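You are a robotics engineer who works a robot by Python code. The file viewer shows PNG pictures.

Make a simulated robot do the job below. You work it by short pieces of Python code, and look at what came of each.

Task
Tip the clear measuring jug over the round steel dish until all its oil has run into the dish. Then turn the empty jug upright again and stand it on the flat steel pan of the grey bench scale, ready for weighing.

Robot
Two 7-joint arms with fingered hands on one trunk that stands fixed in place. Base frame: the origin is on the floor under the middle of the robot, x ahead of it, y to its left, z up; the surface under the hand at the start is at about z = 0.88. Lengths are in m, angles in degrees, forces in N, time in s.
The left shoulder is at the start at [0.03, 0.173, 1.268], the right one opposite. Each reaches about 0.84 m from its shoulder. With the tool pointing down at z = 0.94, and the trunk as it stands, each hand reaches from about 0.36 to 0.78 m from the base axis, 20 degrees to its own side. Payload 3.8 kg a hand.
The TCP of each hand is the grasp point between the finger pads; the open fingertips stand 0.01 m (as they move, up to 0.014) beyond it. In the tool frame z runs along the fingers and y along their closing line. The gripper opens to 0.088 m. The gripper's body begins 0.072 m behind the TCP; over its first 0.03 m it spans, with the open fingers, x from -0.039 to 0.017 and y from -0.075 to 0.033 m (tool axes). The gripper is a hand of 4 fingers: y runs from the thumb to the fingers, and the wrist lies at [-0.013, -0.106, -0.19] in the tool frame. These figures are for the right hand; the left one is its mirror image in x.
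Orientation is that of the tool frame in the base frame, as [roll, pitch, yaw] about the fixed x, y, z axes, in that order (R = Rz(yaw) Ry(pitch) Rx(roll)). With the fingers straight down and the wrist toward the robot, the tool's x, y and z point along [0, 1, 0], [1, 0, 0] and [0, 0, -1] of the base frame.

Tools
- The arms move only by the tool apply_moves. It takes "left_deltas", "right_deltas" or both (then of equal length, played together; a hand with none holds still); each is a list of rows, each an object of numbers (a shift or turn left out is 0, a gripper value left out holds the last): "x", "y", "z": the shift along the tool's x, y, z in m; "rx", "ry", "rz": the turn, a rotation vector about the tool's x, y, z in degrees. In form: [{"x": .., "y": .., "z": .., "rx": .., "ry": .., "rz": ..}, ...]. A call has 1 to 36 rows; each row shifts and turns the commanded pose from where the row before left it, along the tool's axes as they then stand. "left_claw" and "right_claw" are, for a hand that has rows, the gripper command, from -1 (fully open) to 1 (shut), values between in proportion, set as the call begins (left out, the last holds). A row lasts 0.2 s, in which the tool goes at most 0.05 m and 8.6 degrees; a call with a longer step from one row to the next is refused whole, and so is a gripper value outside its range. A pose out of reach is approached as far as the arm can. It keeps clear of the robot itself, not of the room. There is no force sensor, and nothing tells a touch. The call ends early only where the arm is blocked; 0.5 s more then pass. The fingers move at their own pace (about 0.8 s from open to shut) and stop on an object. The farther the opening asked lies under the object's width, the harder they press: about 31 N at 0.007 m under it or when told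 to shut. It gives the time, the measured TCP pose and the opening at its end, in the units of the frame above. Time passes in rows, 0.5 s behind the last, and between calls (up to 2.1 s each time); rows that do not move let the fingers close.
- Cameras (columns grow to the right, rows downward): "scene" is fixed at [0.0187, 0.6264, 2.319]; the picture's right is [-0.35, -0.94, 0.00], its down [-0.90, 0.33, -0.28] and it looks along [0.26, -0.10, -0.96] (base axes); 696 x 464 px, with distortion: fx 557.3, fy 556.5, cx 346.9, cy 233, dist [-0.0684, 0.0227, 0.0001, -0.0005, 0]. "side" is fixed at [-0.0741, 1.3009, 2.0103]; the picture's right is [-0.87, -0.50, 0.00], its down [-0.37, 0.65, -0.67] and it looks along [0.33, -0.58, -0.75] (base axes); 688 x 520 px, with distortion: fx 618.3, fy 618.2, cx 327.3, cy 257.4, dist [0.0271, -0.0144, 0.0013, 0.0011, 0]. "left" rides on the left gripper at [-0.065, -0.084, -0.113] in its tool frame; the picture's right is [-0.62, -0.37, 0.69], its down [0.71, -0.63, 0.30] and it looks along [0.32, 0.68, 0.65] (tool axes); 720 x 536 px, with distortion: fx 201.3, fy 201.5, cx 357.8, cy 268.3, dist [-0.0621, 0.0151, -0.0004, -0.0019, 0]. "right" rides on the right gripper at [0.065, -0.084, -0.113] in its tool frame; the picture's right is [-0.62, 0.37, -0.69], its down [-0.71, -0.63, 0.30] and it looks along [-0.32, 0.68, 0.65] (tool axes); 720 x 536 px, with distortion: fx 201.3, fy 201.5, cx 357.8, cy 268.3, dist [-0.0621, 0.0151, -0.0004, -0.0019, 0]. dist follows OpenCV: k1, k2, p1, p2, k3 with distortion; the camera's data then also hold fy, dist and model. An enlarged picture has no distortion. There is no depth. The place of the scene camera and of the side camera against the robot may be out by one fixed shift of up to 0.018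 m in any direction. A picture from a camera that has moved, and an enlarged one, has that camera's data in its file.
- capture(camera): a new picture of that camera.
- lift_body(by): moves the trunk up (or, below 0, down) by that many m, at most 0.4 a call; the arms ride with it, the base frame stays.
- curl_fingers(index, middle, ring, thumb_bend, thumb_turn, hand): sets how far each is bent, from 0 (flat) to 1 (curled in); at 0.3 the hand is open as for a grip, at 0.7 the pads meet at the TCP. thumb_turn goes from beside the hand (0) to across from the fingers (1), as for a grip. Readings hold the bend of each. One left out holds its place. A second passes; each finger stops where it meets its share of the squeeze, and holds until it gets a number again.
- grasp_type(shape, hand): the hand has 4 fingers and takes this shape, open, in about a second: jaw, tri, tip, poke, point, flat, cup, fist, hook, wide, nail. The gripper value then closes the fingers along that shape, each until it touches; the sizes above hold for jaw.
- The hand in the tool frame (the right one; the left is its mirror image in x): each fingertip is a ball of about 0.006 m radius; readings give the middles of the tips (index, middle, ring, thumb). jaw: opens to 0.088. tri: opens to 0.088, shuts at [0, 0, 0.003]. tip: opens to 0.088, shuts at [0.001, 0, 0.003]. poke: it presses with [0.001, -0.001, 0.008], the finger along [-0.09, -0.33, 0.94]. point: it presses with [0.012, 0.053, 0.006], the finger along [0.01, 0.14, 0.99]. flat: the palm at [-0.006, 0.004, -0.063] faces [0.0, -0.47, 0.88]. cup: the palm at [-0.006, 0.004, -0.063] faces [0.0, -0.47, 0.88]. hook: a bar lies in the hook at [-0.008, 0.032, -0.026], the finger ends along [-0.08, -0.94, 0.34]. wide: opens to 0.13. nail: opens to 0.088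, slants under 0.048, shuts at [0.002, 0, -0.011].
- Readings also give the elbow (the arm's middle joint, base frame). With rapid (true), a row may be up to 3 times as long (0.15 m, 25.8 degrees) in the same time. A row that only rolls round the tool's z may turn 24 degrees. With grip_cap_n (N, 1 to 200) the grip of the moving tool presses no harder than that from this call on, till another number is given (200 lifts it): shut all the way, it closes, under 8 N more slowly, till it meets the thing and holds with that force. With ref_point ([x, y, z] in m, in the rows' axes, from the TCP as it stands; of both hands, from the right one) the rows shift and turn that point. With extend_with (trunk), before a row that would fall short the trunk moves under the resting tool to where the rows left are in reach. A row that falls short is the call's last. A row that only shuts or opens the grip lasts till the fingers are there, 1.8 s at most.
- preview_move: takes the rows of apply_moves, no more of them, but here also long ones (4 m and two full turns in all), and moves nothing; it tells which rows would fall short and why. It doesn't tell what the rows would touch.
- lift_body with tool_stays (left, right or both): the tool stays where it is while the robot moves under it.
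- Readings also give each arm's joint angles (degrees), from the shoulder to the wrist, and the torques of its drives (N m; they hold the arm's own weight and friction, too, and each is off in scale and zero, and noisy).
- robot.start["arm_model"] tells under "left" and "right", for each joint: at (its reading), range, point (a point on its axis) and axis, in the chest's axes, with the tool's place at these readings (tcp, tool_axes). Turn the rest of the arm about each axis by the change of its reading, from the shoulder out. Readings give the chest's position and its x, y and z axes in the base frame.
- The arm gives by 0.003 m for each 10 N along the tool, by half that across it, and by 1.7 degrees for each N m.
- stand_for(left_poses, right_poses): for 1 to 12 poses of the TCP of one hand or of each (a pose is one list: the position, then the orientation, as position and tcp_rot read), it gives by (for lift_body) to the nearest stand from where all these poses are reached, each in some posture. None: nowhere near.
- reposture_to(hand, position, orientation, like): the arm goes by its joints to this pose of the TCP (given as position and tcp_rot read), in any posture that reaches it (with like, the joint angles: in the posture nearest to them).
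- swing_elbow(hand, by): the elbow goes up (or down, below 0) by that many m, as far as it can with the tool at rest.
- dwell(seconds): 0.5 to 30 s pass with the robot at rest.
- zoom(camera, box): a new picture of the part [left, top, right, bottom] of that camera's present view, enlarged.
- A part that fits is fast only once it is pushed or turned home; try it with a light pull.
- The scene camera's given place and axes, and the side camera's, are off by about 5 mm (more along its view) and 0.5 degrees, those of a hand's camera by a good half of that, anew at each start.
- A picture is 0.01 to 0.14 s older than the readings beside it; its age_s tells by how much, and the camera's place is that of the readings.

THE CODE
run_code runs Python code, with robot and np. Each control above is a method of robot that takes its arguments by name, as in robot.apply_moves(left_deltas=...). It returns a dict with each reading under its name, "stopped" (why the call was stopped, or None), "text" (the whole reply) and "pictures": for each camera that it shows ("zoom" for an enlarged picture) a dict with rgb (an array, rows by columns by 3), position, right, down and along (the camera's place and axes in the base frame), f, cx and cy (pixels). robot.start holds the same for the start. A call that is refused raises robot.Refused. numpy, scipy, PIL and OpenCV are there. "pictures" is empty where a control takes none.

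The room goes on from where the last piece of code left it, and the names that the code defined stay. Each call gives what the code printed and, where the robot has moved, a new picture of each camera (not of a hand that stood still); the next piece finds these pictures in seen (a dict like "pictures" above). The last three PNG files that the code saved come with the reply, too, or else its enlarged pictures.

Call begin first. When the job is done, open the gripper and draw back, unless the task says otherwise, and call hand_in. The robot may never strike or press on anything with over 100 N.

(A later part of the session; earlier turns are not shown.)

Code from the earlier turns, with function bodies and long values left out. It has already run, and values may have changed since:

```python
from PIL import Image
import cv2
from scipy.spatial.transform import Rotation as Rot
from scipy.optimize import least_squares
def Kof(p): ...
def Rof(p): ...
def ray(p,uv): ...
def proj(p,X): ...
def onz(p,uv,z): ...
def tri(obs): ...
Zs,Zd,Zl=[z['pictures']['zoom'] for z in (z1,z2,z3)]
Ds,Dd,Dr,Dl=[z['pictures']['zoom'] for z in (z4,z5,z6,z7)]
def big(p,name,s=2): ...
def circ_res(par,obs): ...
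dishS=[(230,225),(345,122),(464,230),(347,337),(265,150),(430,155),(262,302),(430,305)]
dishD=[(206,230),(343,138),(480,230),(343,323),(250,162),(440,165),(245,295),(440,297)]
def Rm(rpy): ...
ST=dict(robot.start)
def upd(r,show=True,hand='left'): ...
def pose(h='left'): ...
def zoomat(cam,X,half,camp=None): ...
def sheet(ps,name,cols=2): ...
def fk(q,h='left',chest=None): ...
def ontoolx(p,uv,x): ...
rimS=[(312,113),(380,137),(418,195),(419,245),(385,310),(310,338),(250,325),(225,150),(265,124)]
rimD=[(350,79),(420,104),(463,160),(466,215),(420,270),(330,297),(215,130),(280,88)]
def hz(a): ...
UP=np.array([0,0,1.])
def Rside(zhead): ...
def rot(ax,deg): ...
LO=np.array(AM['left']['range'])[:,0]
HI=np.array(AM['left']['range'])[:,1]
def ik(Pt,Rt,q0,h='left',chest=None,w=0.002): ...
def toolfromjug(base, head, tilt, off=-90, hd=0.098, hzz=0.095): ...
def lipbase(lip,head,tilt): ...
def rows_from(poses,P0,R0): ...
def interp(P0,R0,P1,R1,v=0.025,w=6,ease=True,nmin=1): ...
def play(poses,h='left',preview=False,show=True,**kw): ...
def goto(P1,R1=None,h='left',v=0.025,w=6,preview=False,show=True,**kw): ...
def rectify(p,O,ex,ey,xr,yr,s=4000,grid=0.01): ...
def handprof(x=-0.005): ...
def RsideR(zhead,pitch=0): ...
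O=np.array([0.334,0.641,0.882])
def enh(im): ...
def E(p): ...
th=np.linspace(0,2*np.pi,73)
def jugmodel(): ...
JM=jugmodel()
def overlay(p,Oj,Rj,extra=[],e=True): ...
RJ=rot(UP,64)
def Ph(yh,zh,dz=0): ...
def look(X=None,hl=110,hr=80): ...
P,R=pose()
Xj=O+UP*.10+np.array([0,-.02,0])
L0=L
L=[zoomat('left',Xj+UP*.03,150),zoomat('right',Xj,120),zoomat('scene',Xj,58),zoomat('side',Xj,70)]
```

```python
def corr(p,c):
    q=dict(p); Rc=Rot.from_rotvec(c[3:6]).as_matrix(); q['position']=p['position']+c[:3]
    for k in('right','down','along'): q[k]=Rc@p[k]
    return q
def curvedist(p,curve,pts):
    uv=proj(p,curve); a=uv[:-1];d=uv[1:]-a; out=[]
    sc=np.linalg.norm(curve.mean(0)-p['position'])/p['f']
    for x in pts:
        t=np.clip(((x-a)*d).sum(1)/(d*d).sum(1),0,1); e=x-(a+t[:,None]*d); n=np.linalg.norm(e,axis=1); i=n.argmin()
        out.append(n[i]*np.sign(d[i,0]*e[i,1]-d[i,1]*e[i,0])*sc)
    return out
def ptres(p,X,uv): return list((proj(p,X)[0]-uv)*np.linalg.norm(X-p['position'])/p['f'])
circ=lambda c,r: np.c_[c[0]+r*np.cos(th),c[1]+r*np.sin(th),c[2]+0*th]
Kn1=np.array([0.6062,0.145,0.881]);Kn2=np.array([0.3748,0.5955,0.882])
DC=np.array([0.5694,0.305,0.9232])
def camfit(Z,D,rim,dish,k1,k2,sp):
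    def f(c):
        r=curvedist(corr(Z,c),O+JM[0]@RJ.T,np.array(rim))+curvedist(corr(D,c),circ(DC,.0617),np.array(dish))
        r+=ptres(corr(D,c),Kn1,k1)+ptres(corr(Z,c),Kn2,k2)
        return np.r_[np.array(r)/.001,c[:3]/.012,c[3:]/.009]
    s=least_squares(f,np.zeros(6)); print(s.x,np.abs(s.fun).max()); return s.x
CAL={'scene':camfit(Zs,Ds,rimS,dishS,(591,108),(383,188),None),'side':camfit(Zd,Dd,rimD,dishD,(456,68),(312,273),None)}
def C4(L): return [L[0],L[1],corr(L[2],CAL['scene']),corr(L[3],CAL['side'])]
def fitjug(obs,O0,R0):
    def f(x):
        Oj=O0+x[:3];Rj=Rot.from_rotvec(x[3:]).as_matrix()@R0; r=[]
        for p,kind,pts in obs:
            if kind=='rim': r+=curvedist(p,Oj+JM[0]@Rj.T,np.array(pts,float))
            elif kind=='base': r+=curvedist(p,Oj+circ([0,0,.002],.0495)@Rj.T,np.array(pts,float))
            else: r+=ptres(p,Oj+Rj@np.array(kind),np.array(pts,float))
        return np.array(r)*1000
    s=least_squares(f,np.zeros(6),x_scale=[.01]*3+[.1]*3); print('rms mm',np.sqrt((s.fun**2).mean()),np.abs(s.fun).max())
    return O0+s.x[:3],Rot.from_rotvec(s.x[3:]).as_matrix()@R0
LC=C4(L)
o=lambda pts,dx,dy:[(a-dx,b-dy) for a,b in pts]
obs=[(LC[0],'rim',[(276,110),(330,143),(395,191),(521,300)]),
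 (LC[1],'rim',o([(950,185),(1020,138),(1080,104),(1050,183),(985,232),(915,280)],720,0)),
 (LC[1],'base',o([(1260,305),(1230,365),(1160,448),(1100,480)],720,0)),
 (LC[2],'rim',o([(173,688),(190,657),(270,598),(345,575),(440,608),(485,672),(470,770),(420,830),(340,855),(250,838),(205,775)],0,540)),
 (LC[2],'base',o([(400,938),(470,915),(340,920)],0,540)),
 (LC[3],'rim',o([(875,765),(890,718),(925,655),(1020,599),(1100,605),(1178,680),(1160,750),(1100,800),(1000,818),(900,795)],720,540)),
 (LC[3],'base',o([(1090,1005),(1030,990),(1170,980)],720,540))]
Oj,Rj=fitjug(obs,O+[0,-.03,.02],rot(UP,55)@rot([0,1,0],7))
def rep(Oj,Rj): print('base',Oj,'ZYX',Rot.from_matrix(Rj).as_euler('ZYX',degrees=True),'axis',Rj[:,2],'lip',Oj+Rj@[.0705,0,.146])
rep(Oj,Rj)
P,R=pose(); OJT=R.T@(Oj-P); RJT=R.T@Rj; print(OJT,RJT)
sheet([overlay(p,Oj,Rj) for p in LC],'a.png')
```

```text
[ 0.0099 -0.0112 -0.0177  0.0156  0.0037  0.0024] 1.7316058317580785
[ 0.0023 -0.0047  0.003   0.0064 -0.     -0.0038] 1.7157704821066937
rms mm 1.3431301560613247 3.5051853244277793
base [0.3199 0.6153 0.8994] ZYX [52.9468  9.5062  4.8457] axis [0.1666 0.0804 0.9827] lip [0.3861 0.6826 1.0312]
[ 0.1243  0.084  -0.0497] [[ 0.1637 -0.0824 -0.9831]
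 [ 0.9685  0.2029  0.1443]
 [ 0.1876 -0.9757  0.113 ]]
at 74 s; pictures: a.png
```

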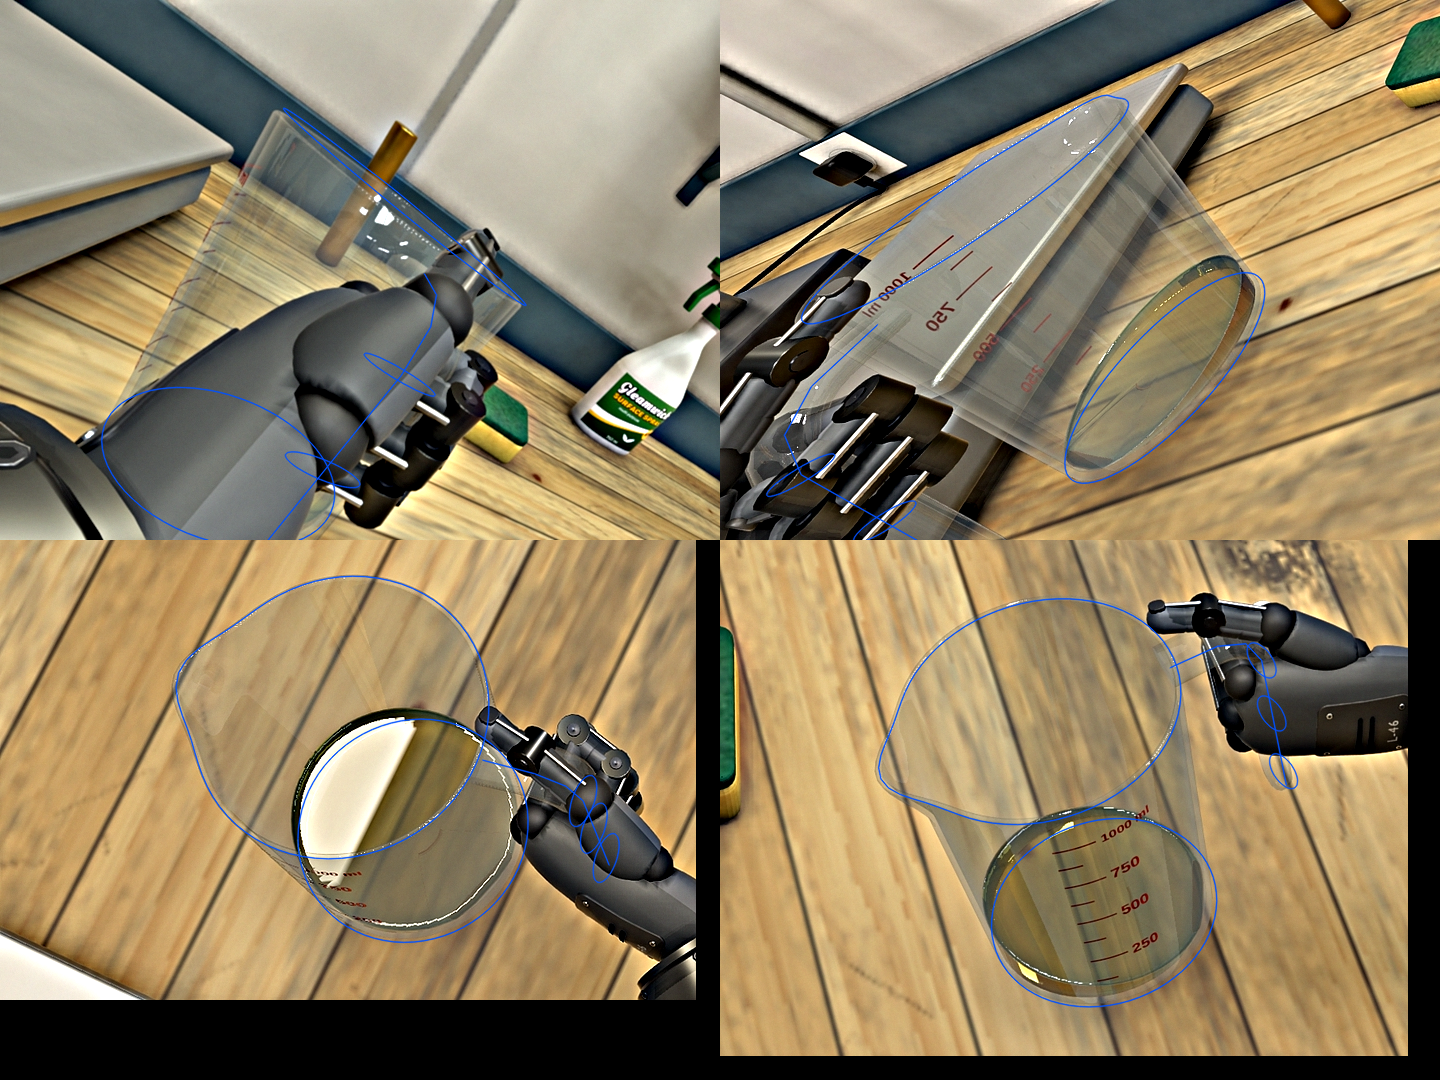

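```python
LIP=np.array([.0705,0,.146])
def tool_for(Oj,Rj):
    Rt=Rj@RJT.T; return Oj-Rt@OJT,Rt
def jugnow():
    P,R=pose(); return P+R@OJT,R@RJT
def pourpose(head,t,lz=None,back=None):
    Rj=rot(UP,head)@rot([0,1,0],t)
    if lz is None: lz=np.interp(t,[0,20,45,60,70,78,125],[1.105,1.075,1.02,.982,.960,.950,.950])
    if back is None: back=np.interp(t,[0,45,70,90,125],[.04,.025,.017,.015,.008])
    lip=np.r_[DC[:2],lz]-hz(head)*back
    return tool_for(lip-Rj@LIP,Rj)
ch=np.array(ST['chest position'])
for dz in (0,.08):
  for head in (-10,0,10,20,30,45):
    q=np.array(ST['left_joint angles']); out=[]; P0,R0=pose()
    for p,r in interp(P0,R0,*pourpose(head,0),v=.1,w=15): q,e=ik(p,r,q,chest=ch+UP*dz)
    mm=999;dm=0
    for t in range(0,126,10):
        q1,e=ik(*pourpose(head,t),q,chest=ch+UP*dz); dm=max(dm,np.abs(q1-q).max()); q=q1
        mm=min(mm,(q-LO).min(),(HI-q).min())
        if t in(0,70,100,120): out.append((t,q.round().astype(int).tolist(),round(e,2)))
    print(dz,head,round(mm),round(dm),out)
```

```text
0 -10 6 33 [(0, [53, 58, -6, 103, 72, 96, -88], np.float64(0.0)), (70, [18, 41, -25, 98, 57, 64, -5], np.float64(0.0)), (100, [9, 58, -34, 60, 44, 87, 44], np.float64(0.0)), (120, [16, 79, -33, 13, 44, 109, 77], np.float64(0.31))]
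0 0 9 29 [(0, [54, 58, -3, 115, 81, 91, -100], np.float64(0.0)), (70, [21, 36, -19, 108, 65, 52, -5], np.float64(0.0)), (100, [9, 53, -30, 68, 45, 78, 49], np.float64(0.0)), (120, [18, 79, -29, 13, 45, 106, 84], np.float64(0.22))]
0 10 11 39 [(0, [54, 60, 0, 124, 93, 89, -113], np.float64(0.0)), (70, [26, 33, -8, 116, 75, 39, -9], np.float64(0.0)), (100, [10, 49, -25, 76, 45, 67, 54], np.float64(0.0)), (120, [19, 78, -28, 13, 47, 102, 91], np.float64(0.12))]
0 20 4 48 [(0, [52, 64, 5, 130, 106, 92, -127], np.float64(0.0)), (70, [41, 33, 15, 122, 93, 23, -22], np.float64(0.0)), (100, [13, 45, -18, 82, 44, 56, 61], np.float64(0.0)), (120, [21, 78, -21, 13, 43, 99, 98], np.float64(0.01))]
0 30 3 35 [(0, [48, 71, 11, 133, 120, 98, -138], np.float64(0.0)), (70, [56, 39, 39, 126, 161, 14, -87], np.float64(0.0)), (100, [53, 50, 47, 88, 161, -38, -69], np.float64(0.0)), (120, [39, 70, 47, 40, 161, -78, -64], np.float64(0.0))]
0 45 3 175 [(0, [41, 81, 22, 129, 138, 110, -149], np.float64(0.0)), (70, [-44, 79, -78, 128, 141, 71, 20], np.float64(0.0)), (100, [-23, 72, -81, 95, 105, 79, 60], np.float64(0.0)), (120, [-2, 75, -77, 59, 98, 92, 89], np.float64(0.0))]
0.08 -10 11 43 [(0, [53, 72, -10, 89, 74, 99, -90], np.float64(0.0)), (70, [18, 54, -31, 94, 67, 66, -15], np.float64(0.0)), (100, [10, 69, -40, 56, 53, 85, 37], np.float64(0.0)), (120, [17, 86, -43, 13, 54, 103, 72], np.float64(0.35))]
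0.08 0 11 29 [(0, [54, 72, -7, 101, 82, 94, -101], np.float64(0.0)), (70, [21, 49, -23, 103, 75, 55, -17], np.float64(0.0)), (100, [9, 64, -36, 65, 54, 76, 41], np.float64(0.0)), (120, [19, 86, -35, 13, 50, 99, 80], np.float64(0.27))]
0.08 10 11 35 [(0, [54, 74, -2, 110, 92, 92, -113], np.float64(0.0)), (70, [27, 46, -11, 111, 85, 42, -23], np.float64(0.0)), (100, [11, 60, -30, 73, 54, 66, 46], np.float64(0.0)), (120, [21, 85, -32, 13, 51, 96, 86], np.float64(0.17))]
0.08 20 11 45 [(0, [53, 78, 3, 116, 103, 93, -125], np.float64(0.0)), (70, [44, 46, 14, 117, 105, 24, -42], np.float64(0.0)), (100, [15, 55, -20, 80, 52, 54, 52], np.float64(0.0)), (120, [23, 85, -31, 13, 53, 93, 93], np.float64(0.06))]
0.08 30 3 33 [(0, [51, 83, 8, 118, 115, 97, -136], np.float64(0.0)), (70, [53, 51, 30, 121, 153, 21, -87], np.float64(0.0)), (100, [52, 59, 41, 86, 161, -32, -75], np.float64(0.0)), (120, [38, 79, 44, 33, 161, -76, -70], np.float64(0.0))]
0.08 45 3 83 [(0, [45, 93, 19, 115, 130, 106, -147], np.float64(0.0)), (70, [-21, 64, -47, 123, 150, 58, -15], np.float64(0.0)), (100, [-8, 62, -51, 93, 95, 55, 48], np.float64(0.0)), (120, [8, 74, -53, 55, 81, 77, 85], np.float64(0.0))]
at 74 s; pictures: none, as the robot has not moved
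```

```python
Rr2=RsideR(88,15); Pr2=np.array([0.57,-0.03,1.13])-Rr2@np.array([0.065,-0.084,-0.113]); print(Pr2)
P0,R0=pose('right'); mid=np.array([.58,.15,1.09])
path=interp(P0,R0,mid,RsideR(96,15))+interp(mid,RsideR(96,15),Pr2,Rr2)
r=play(path,h='right',preview=True)
if 'every row' in r['text']: play(path,h='right')
P0,R0=pose()
for head in (12,18):
    up=(P0+UP*.07,R0)
    path=[up]+interp(*up,*pourpose(head,10),v=.08,w=12,ease=False)+[pourpose(head,t) for t in range(15,121,5)]
    print(len(path)); play(path,preview=True)
```

```text
[0.6572 0.0593 1.038 ]
every row is in reach
right fingertips at the last pose, as now bent (base frame): [[0.707, 0.062, 1.042], [0.708, 0.059, 1.029], [0.708, 0.052, 1.016], [0.608, 0.062, 1.038]]
t 77.8 stopped None
  position [0.6592, 0.0596, 1.0383]
  tcp_rot [-178.5, -74.9, 86.7]
  gripper_width 0.0875
  bend [0.3, 0.3, 0.3, 0.3, 0.97]
  fingertips [[0.0046, 0.0491, 0.002], [-0.0084, 0.0501, 0.003], [-0.023, 0.0502, -0.0001], [0.0001, -0.0495, 0.0007]]
  joint angles [11.3, 78.9, 16.1, 68.7, -80.0, -34.9, 98.5]
  joint torques [-3.54, -23.89, 2.06, -3.11, -0.03, -0.91, -0.12]
  elbow [0.3486, -0.2333, 1.2756]
27
left hand would fall short: row 27 (row 27: the arm is stretched; short by 0.009 m and 3.0 degrees; no clear posture reaches the last pose from here; it does with the tool turned by [12.0, -4.0, 27.0] degrees about the base axes; with extend_with the robot looks for a place from which the rows are in reach)
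left fingertips at the last pose, as now bent (base frame): [[0.622, 0.315, 1.115], [0.608, 0.314, 1.123], [0.595, 0.313, 1.13], [0.633, 0.31, 1.061]]
28
left hand would fall short: row 28 (row 28: the arm is stretched; short by 0.003 m and 1.0 degrees; no clear posture reaches the last pose from here; it does with the tool turned by [12.0, -2.0, 27.0] degrees about the base axes; with extend_with the robot looks for a place from which the rows are in reach)
left fingertips at the last pose, as now bent (base frame): [[0.62, 0.321, 1.115], [0.607, 0.318, 1.123], [0.594, 0.316, 1.13], [0.632, 0.317, 1.061]]
at 78 s; pictures: scene, right, side
```

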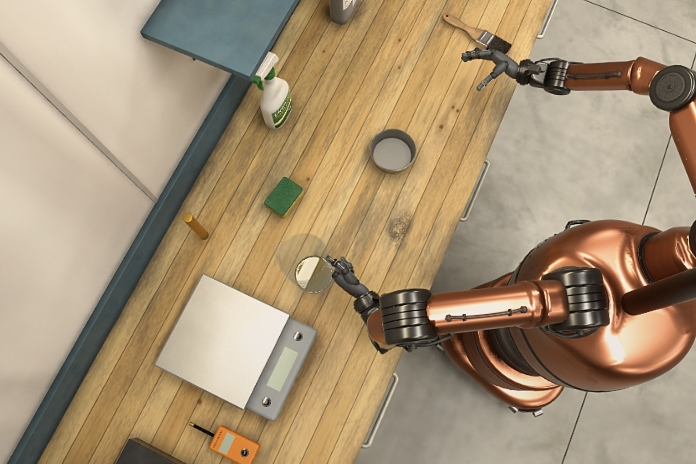

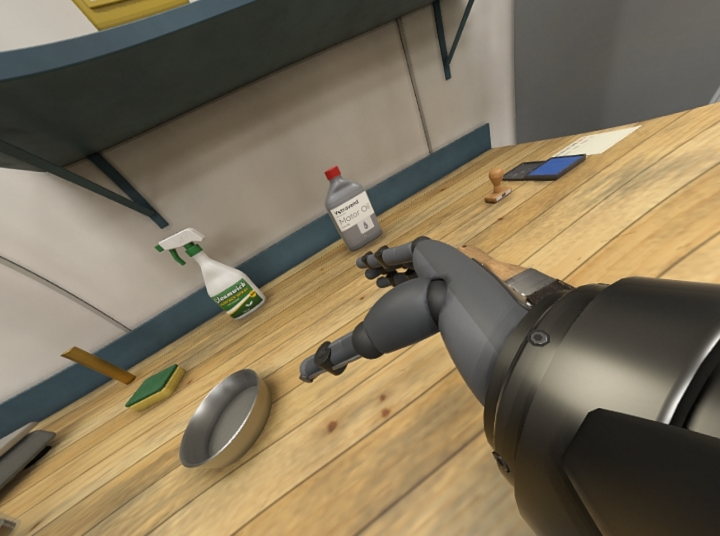

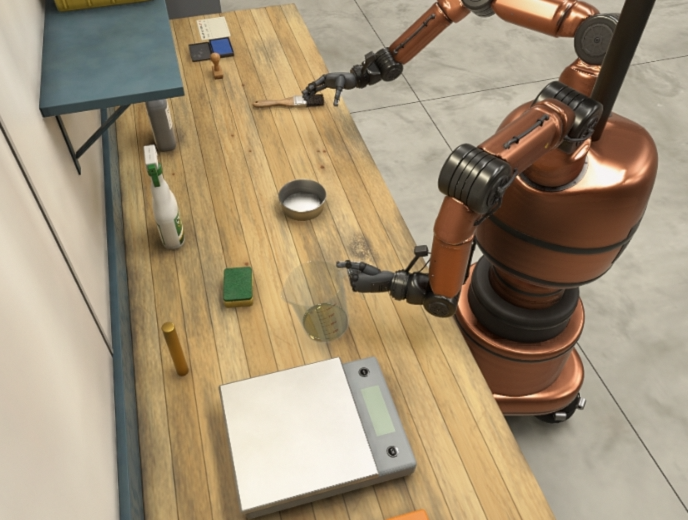

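```python
HEAD=15
P0,R0=pose(); up=(P0+UP*.07,R0)
path=interp(P0,R0,*up,v=.012)+interp(*up,*pourpose(HEAD,15),v=.016,w=3)
play(path)
def upright(p,X,fov=.28,size=(720,540)):
    # virtual level camera looking at X
    a=X-p['position'];dist=np.linalg.norm(a);a=a/dist; r=np.cross(a,UP);r/=np.linalg.norm(r);d=np.cross(a,r)
    q=dict(position=p['position'],right=r,down=d,along=a,f=size[0]*dist/fov,cx=size[0]/2,cy=size[1]/2)
    Hm=Kof(q)@Rof(q)@Rof(p).T@np.linalg.inv(Kof(p))
    q['rgb']=cv2.warpPerspective(p['rgb'],Hm,size,flags=cv2.INTER_CUBIC); return q
def lookjug(hr=150,name='a.png',ov=True):
    Oj,Rj=jugnow(); X=Oj+Rj@[0.02,0,.09]
    L=C4([zoomat('left',X,170),zoomat('right',X,hr),zoomat('scene',X,70),zoomat('side',X,80)])
    sheet([overlay(p,Oj,Rj,[circ(DC,.0617)]) if ov else enh(p['rgb']) for p in L],name); rep(Oj,Rj); return L
L=lookjug()
```

```text
t 85.0 stopped None
  position [0.3915, 0.2006, 1.094]
  tcp_rot [-63.9, 82.8, -126.8]
  gripper_width 0.0002
  bend [1.0, 1.0, 1.0, 0.81, 0.13]
  fingertips [[-0.0067, -0.0007, -0.0557], [0.0084, -0.0032, -0.0582], [0.0236, -0.004, -0.0624], [-0.0346, 0.0433, -0.0361]]
  joint angles [50.6, 50.2, 2.5, 137.0, 108.3, 80.3, -108.8]
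  joint torques [-2.24, -15.9, 2.61, 0.46, -0.54, 1.16, -0.2]
  elbow [0.2002, 0.43, 1.3632]
base [0.4338 0.2701 0.9585] ZYX [15.1813 15.1352  0.3012] axis [0.2534 0.0633 0.9653] lip [0.5365 0.2971 1.081 ]
at 85 s; pictures: scene, left, side, a.png
```

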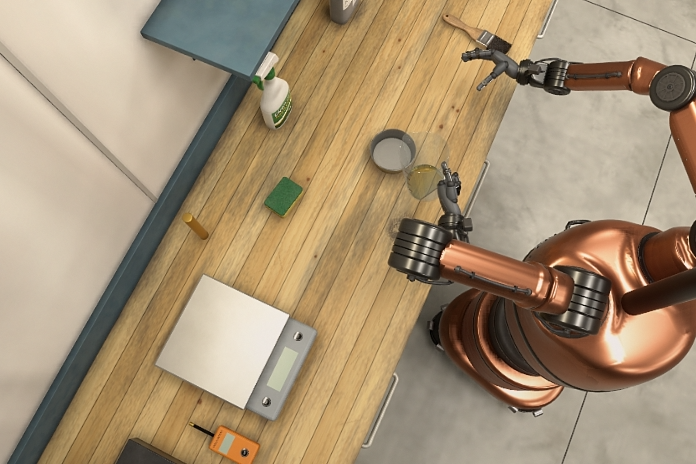

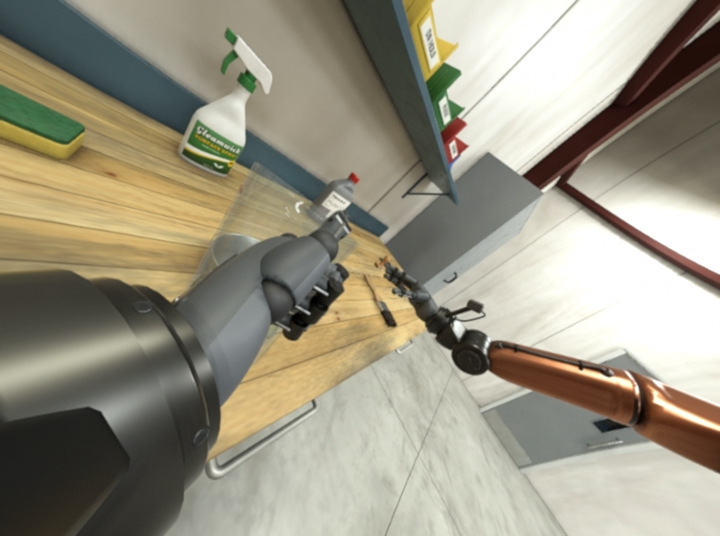

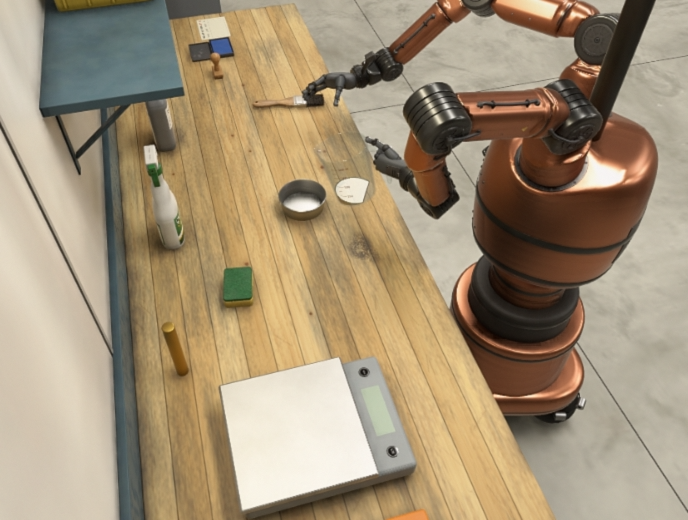

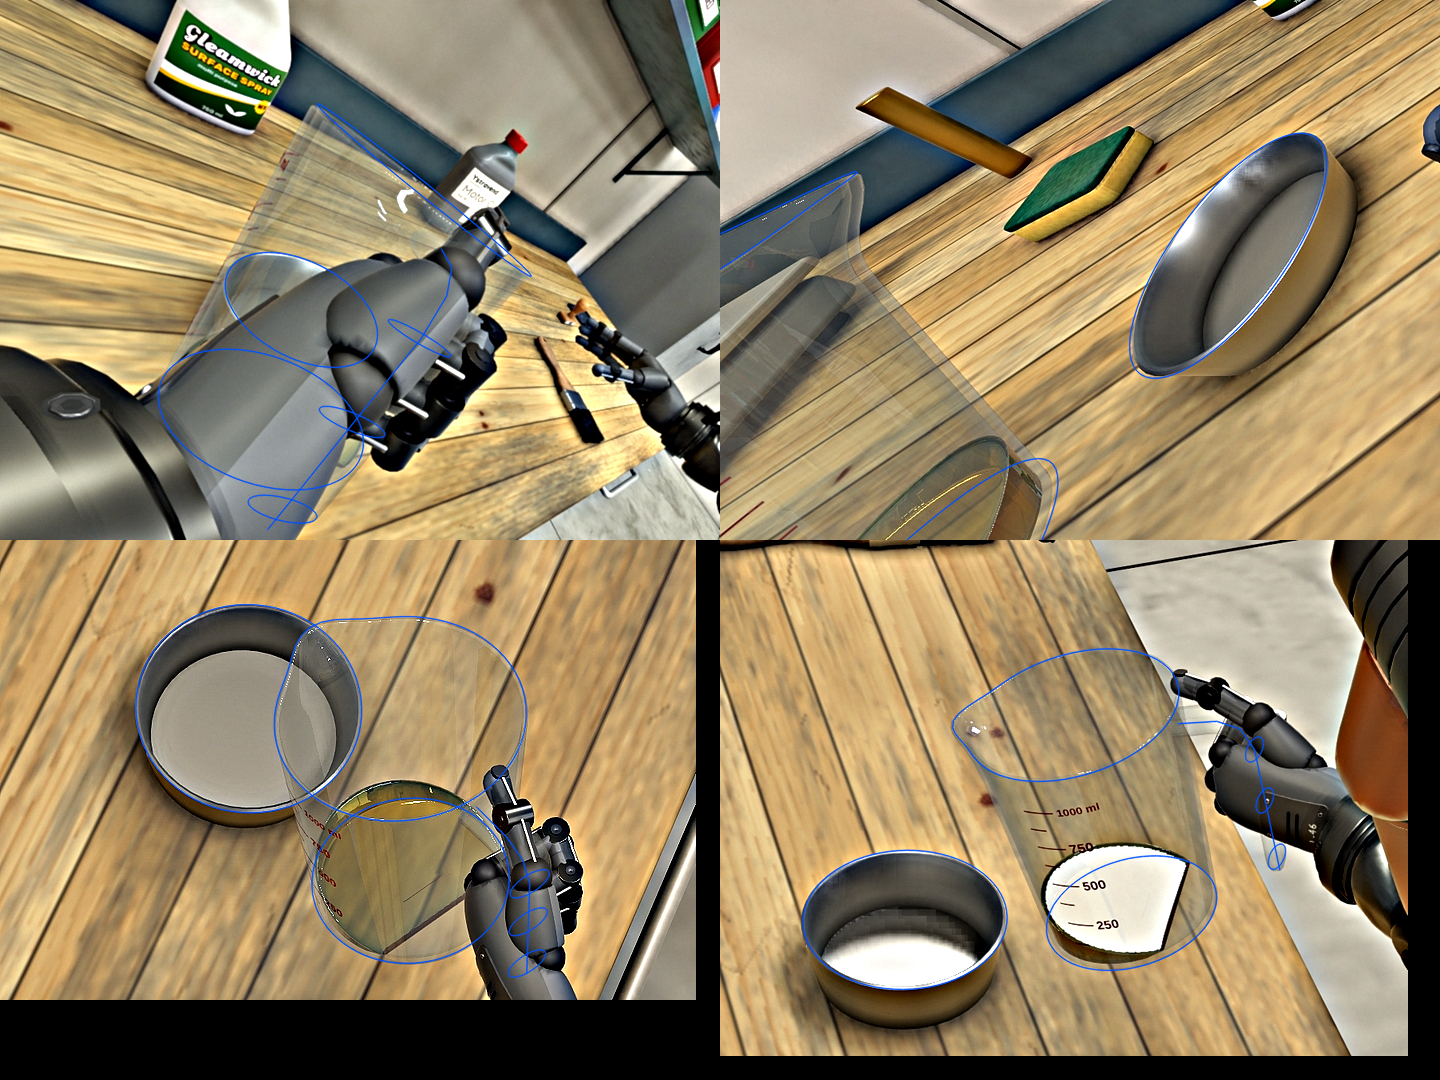

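```python
Rr3=RsideR(100,10); Pr3=np.array([0.56,-0.01,1.11])-Rr3@np.array([0.065,-0.084,-0.113]); print(Pr3)
goto(Pr3,Rr3,h='right',show=False)
def tipseq(t0,t1,step):
    n=int(np.ceil(abs(t1-t0)/step*1.25)); s=np.arange(1,n+1)/n; a=.2
    s=np.where(s<a,s*s/(2*a*(1-a)),np.where(s>1-a,1-(1-s)**2/(2*a*(1-a)),(s-a/2)/(1-a)))
    return t0+(t1-t0)*s
play([pourpose(HEAD,t) for t in tipseq(15,58,2)])
L=lookjug()
```

```text
[0.6254 0.1031 1.0264]
t 91.8 stopped None
  position [0.4539, 0.2178, 1.1098]
  tcp_rot [-97.5, 41.5, -158.8]
  gripper_width 0.0002
  bend [1.0, 1.0, 1.0, 0.81, 0.13]
  fingertips [[-0.0067, -0.0007, -0.0557], [0.0086, -0.002, -0.0576], [0.0236, -0.004, -0.0624], [-0.0346, 0.0433, -0.0361]]
  joint angles [39.4, 29.9, 6.0, 129.8, 103.7, 37.4, -47.2]
  joint torques [-2.58, -16.36, 2.76, -2.09, -0.03, 0.94, -0.07]
  elbow [0.1819, 0.3746, 1.4711]
base [0.3928 0.2587 0.97  ] ZYX [14.7843 57.778  -0.0773] axis [0.8176 0.2172 0.5332] lip [0.5485 0.3    0.9882]
at 92 s; pictures: scene, right, left, side, a.png
```

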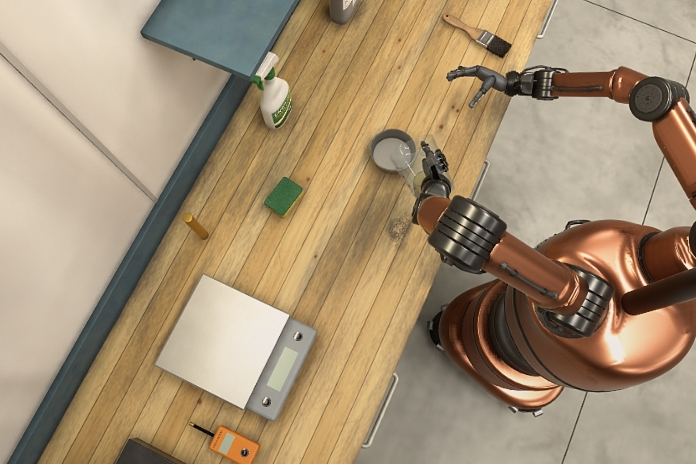

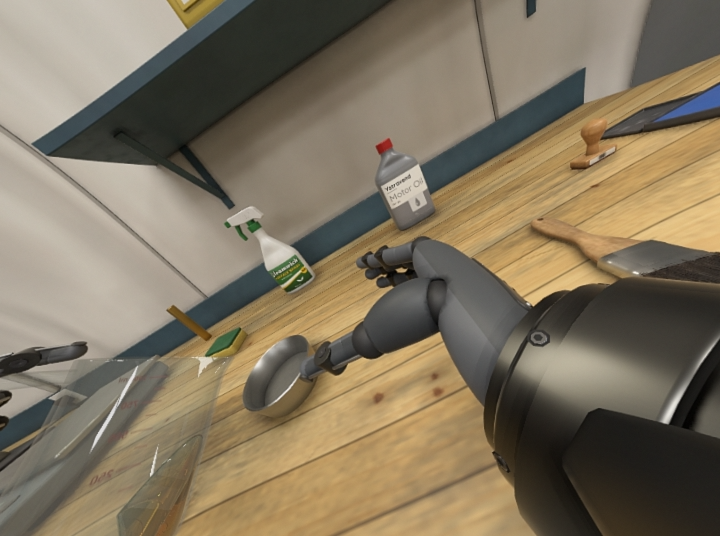

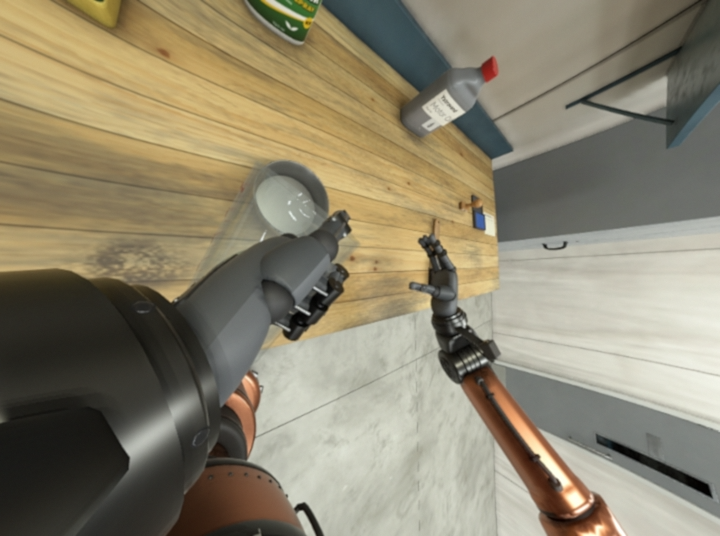

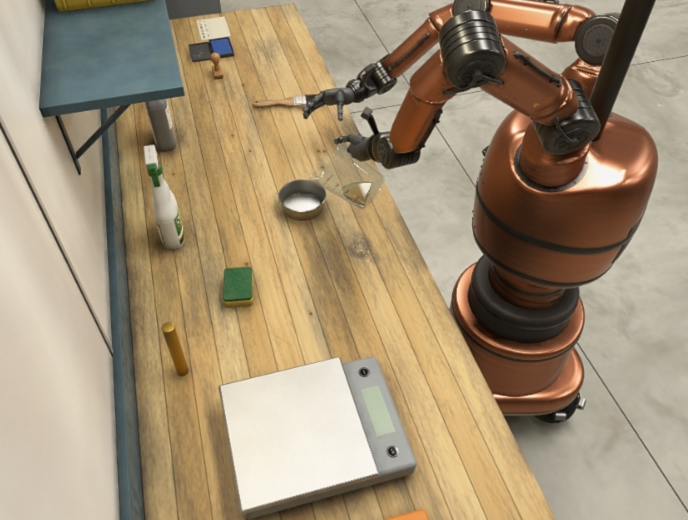

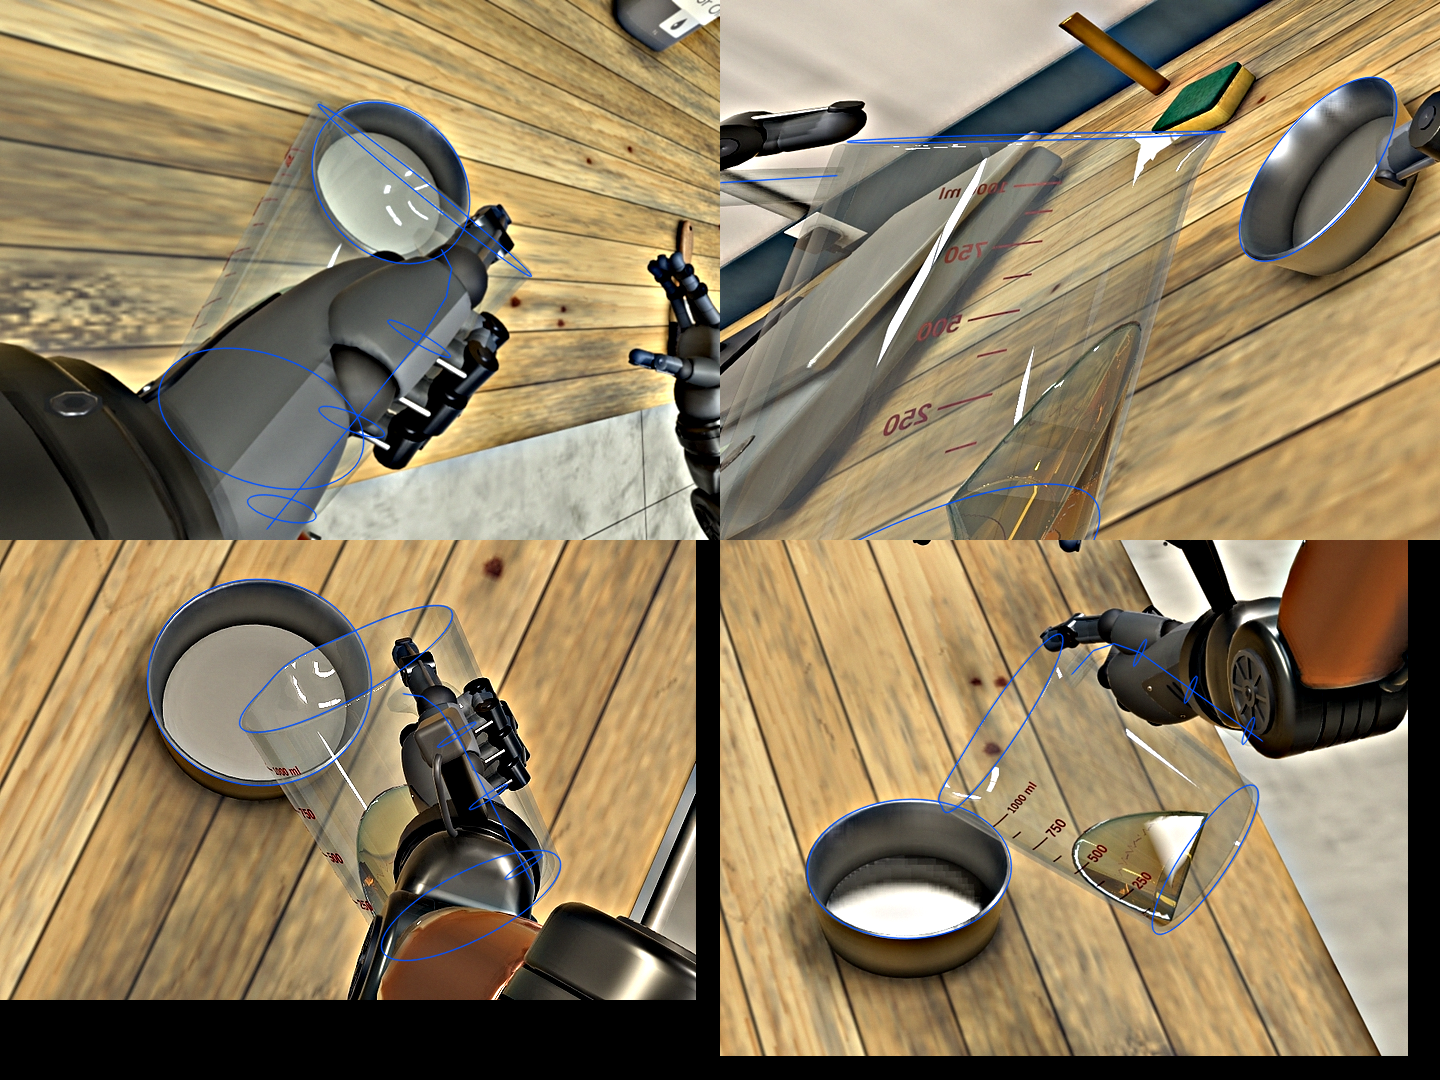

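```python
upd(robot.grasp_type(shape='fist',hand='right'),False)
play([pourpose(HEAD,t) for t in tipseq(58,73,1.2)])
L=lookjug()
Zq=zoomat('right',DC+[-.03,0,.02],130); Image.fromarray(upright(Zq,DC+[-.04,0,.02])['rgb']).save('b.png')
```

```text
t 97.1 stopped None
  position [0.4926, 0.2266, 1.104]
  tcp_rot [-99.6, 26.6, -159.8]
  gripper_width 0.0002
  bend [1.0, 1.0, 1.0, 0.78, 0.13]
  fingertips [[-0.0067, -0.0007, -0.0557], [0.0086, -0.002, -0.0576], [0.0236, -0.004, -0.0624], [-0.0393, 0.0419, -0.0351]]
  joint angles [31.4, 31.8, 2.3, 116.3, 74.3, 30.7, -2.3]
  joint torques [-2.34, -17.33, 2.73, -2.84, 0.28, 0.75, -0.07]
  elbow [0.2008, 0.3596, 1.469]
base [0.3979 0.2589 0.9817] ZYX [15.6566 72.7749  0.6719] axis [0.9228 0.2465 0.2961] lip [0.5527 0.3005 0.9576]
at 100 s; pictures: scene, right, left, side, a.png, b.png
```

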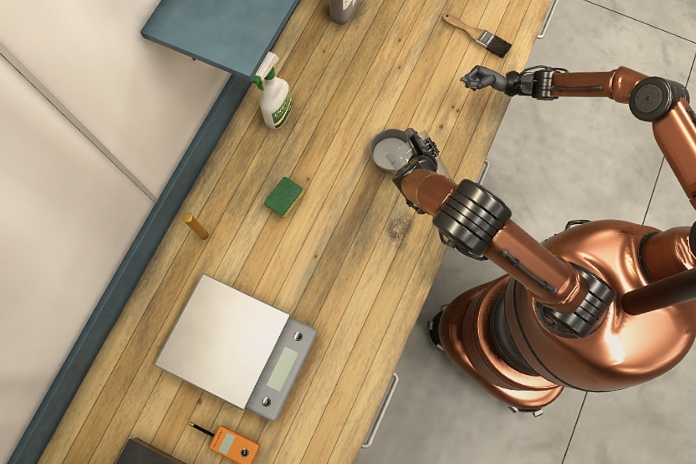

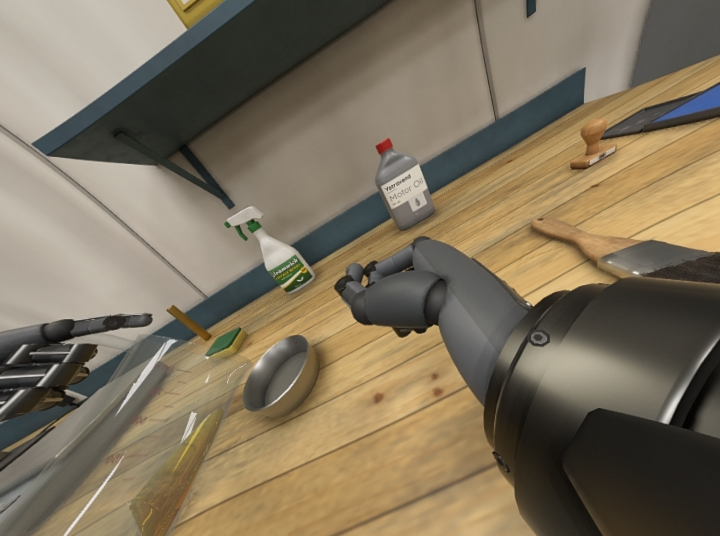

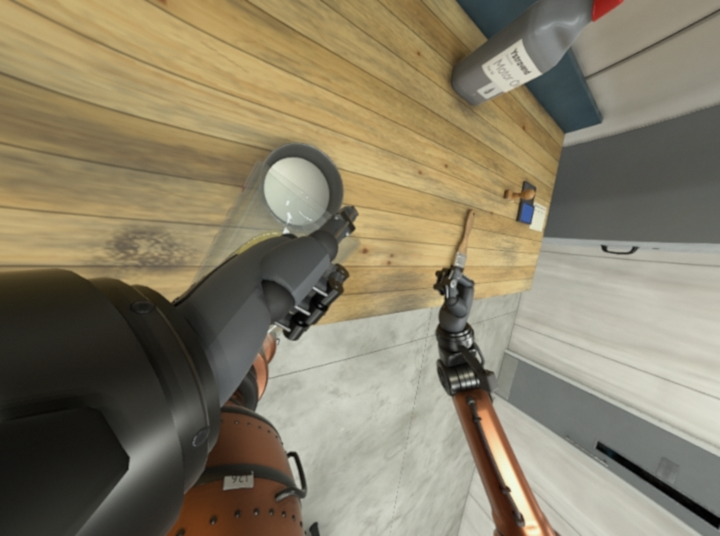

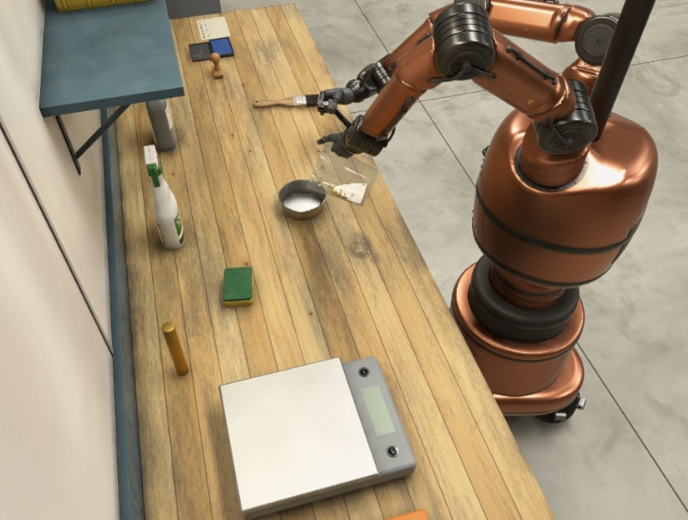

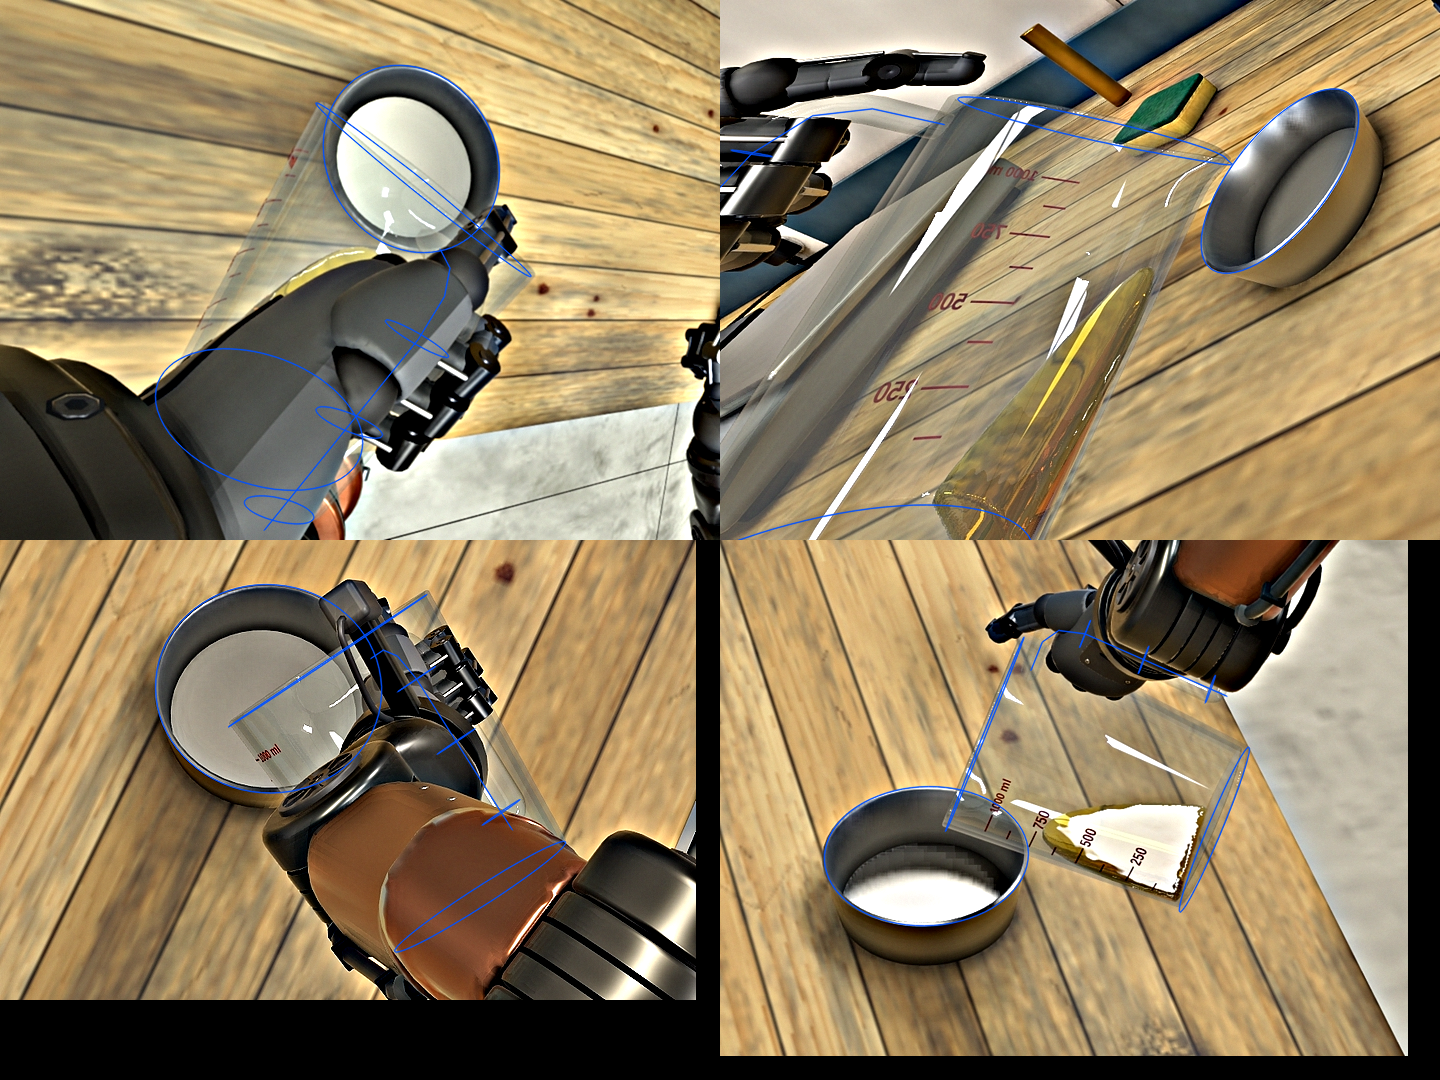

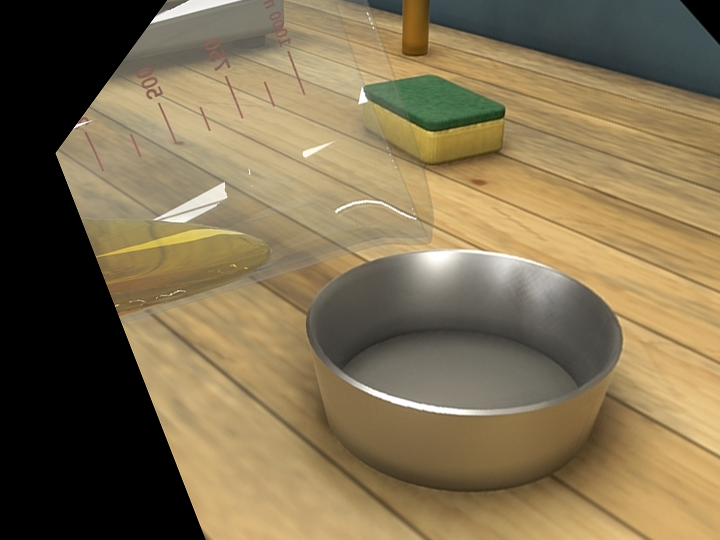

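```python
play([pourpose(HEAD,t,back=.014) for t in tipseq(73,83,0.6)])
def lookpour(name='b.png'):
    Zq=zoomat('right',DC+[-.05,0,.03],160); a=upright(Zq,DC+[-.05,-.01,.03],fov=.32)
    b=zoomat('side',DC+[-.05,0,.04],65)
    sheet([a,b],name); return a,b
lookpour(); rep(*jugnow())
```

```text
t 106.4 stopped None
  position [0.5227, 0.235, 1.1075]
  tcp_rot [-100.3, 16.0, -159.9]
  gripper_width 0.0002
  bend [1.0, 1.0, 1.0, 0.74, 0.13]
  fingertips [[-0.0067, -0.0007, -0.0557], [0.0086, -0.002, -0.0576], [0.0236, -0.004, -0.0624], [-0.0406, 0.0416, -0.0358]]
  joint angles [21.5, 35.2, -7.6, 104.1, 55.4, 39.0, 28.0]
  joint torques [-3.22, -17.75, 2.06, -3.31, 0.29, 0.59, 0.04]
  elbow [0.2277, 0.3365, 1.4659]
base [0.4076 0.261  1.0024] ZYX [14.4116 83.3915 -0.7532] axis [0.9587 0.2599 0.1151] lip [0.5555 0.301  0.9491]
at 107 s; pictures: scene, left, side, b.png
```

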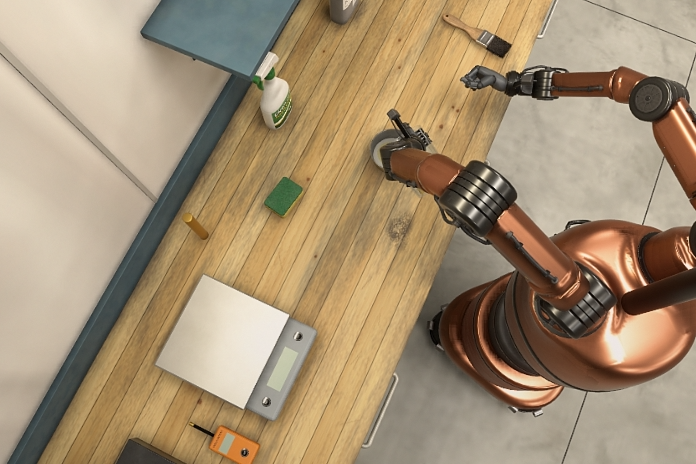

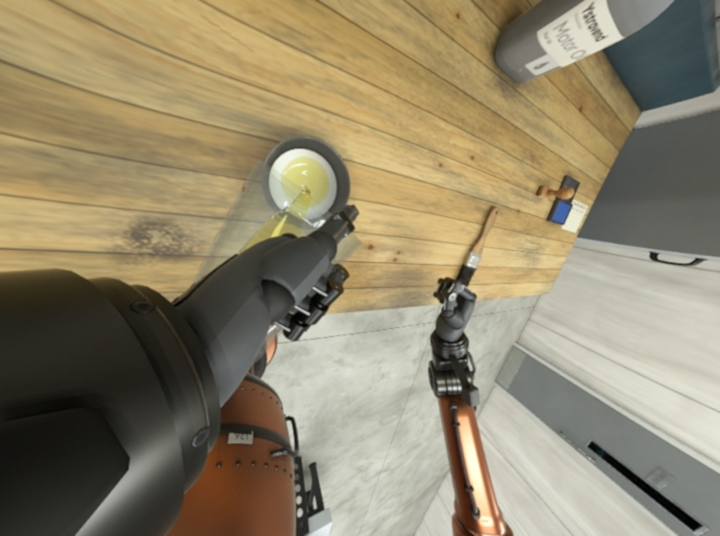

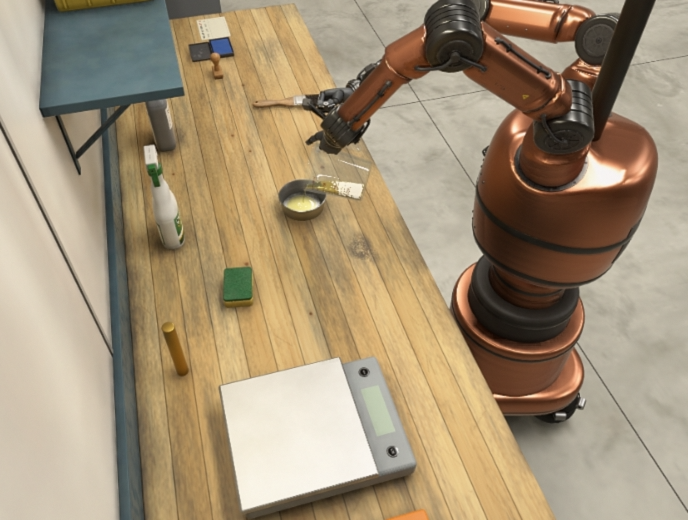

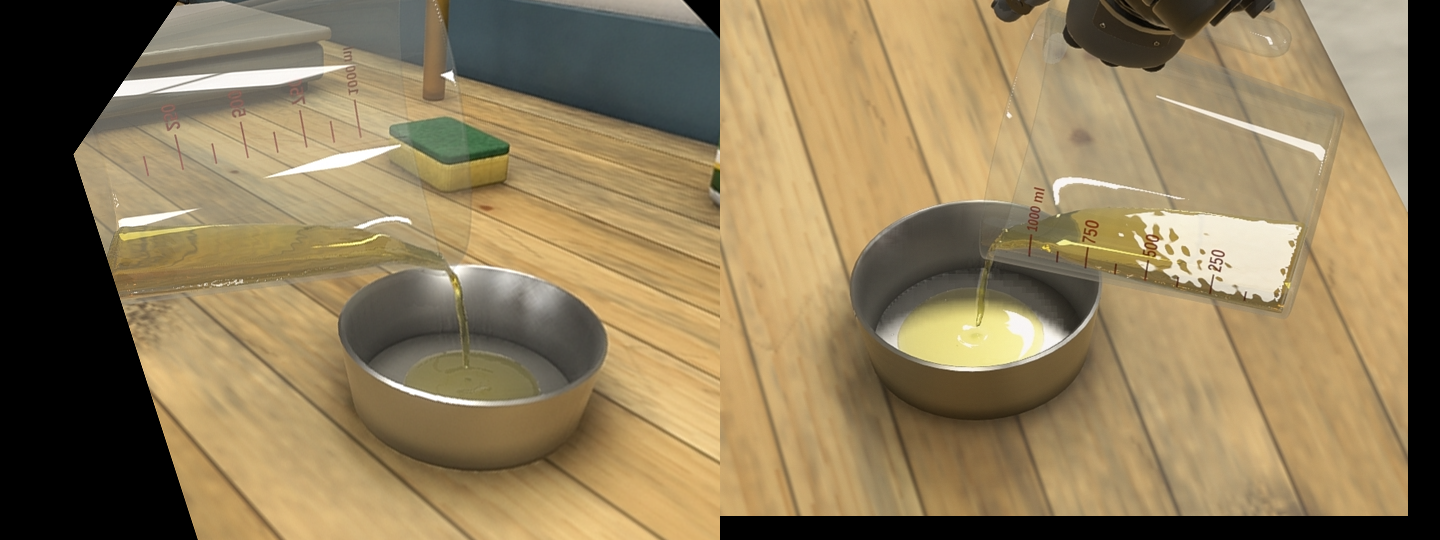

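```python
play([pourpose(HEAD,t,back=.016) for t in tipseq(83.3,98,0.55)])
lookpour(); rep(*jugnow())
```

```text
t 116.3 stopped None
  position [0.562, 0.2458, 1.1122]
  tcp_rot [-101.7, 1.6, -160.4]
  gripper_width 0.0002
  bend [1.0, 1.0, 1.0, 0.74, 0.13]
  fingertips [[-0.0067, -0.0007, -0.0557], [0.0086, -0.002, -0.0576], [0.0236, -0.004, -0.0624], [-0.0406, 0.0416, -0.0358]]
  joint angles [14.2, 43.8, -16.3, 83.0, 42.2, 57.3, 56.3]
  joint torques [-3.98, -19.49, 1.19, -4.07, 0.41, 0.52, 0.09]
  elbow [0.2676, 0.3119, 1.4364]
base [0.4248 0.2667 1.0366] ZYX [-165.7292   82.1425  179.389 ] axis [ 0.9574  0.2545 -0.1367] lip [0.5553 0.3015 0.9468]
at 117 s; pictures: scene, left, side, b.png
```

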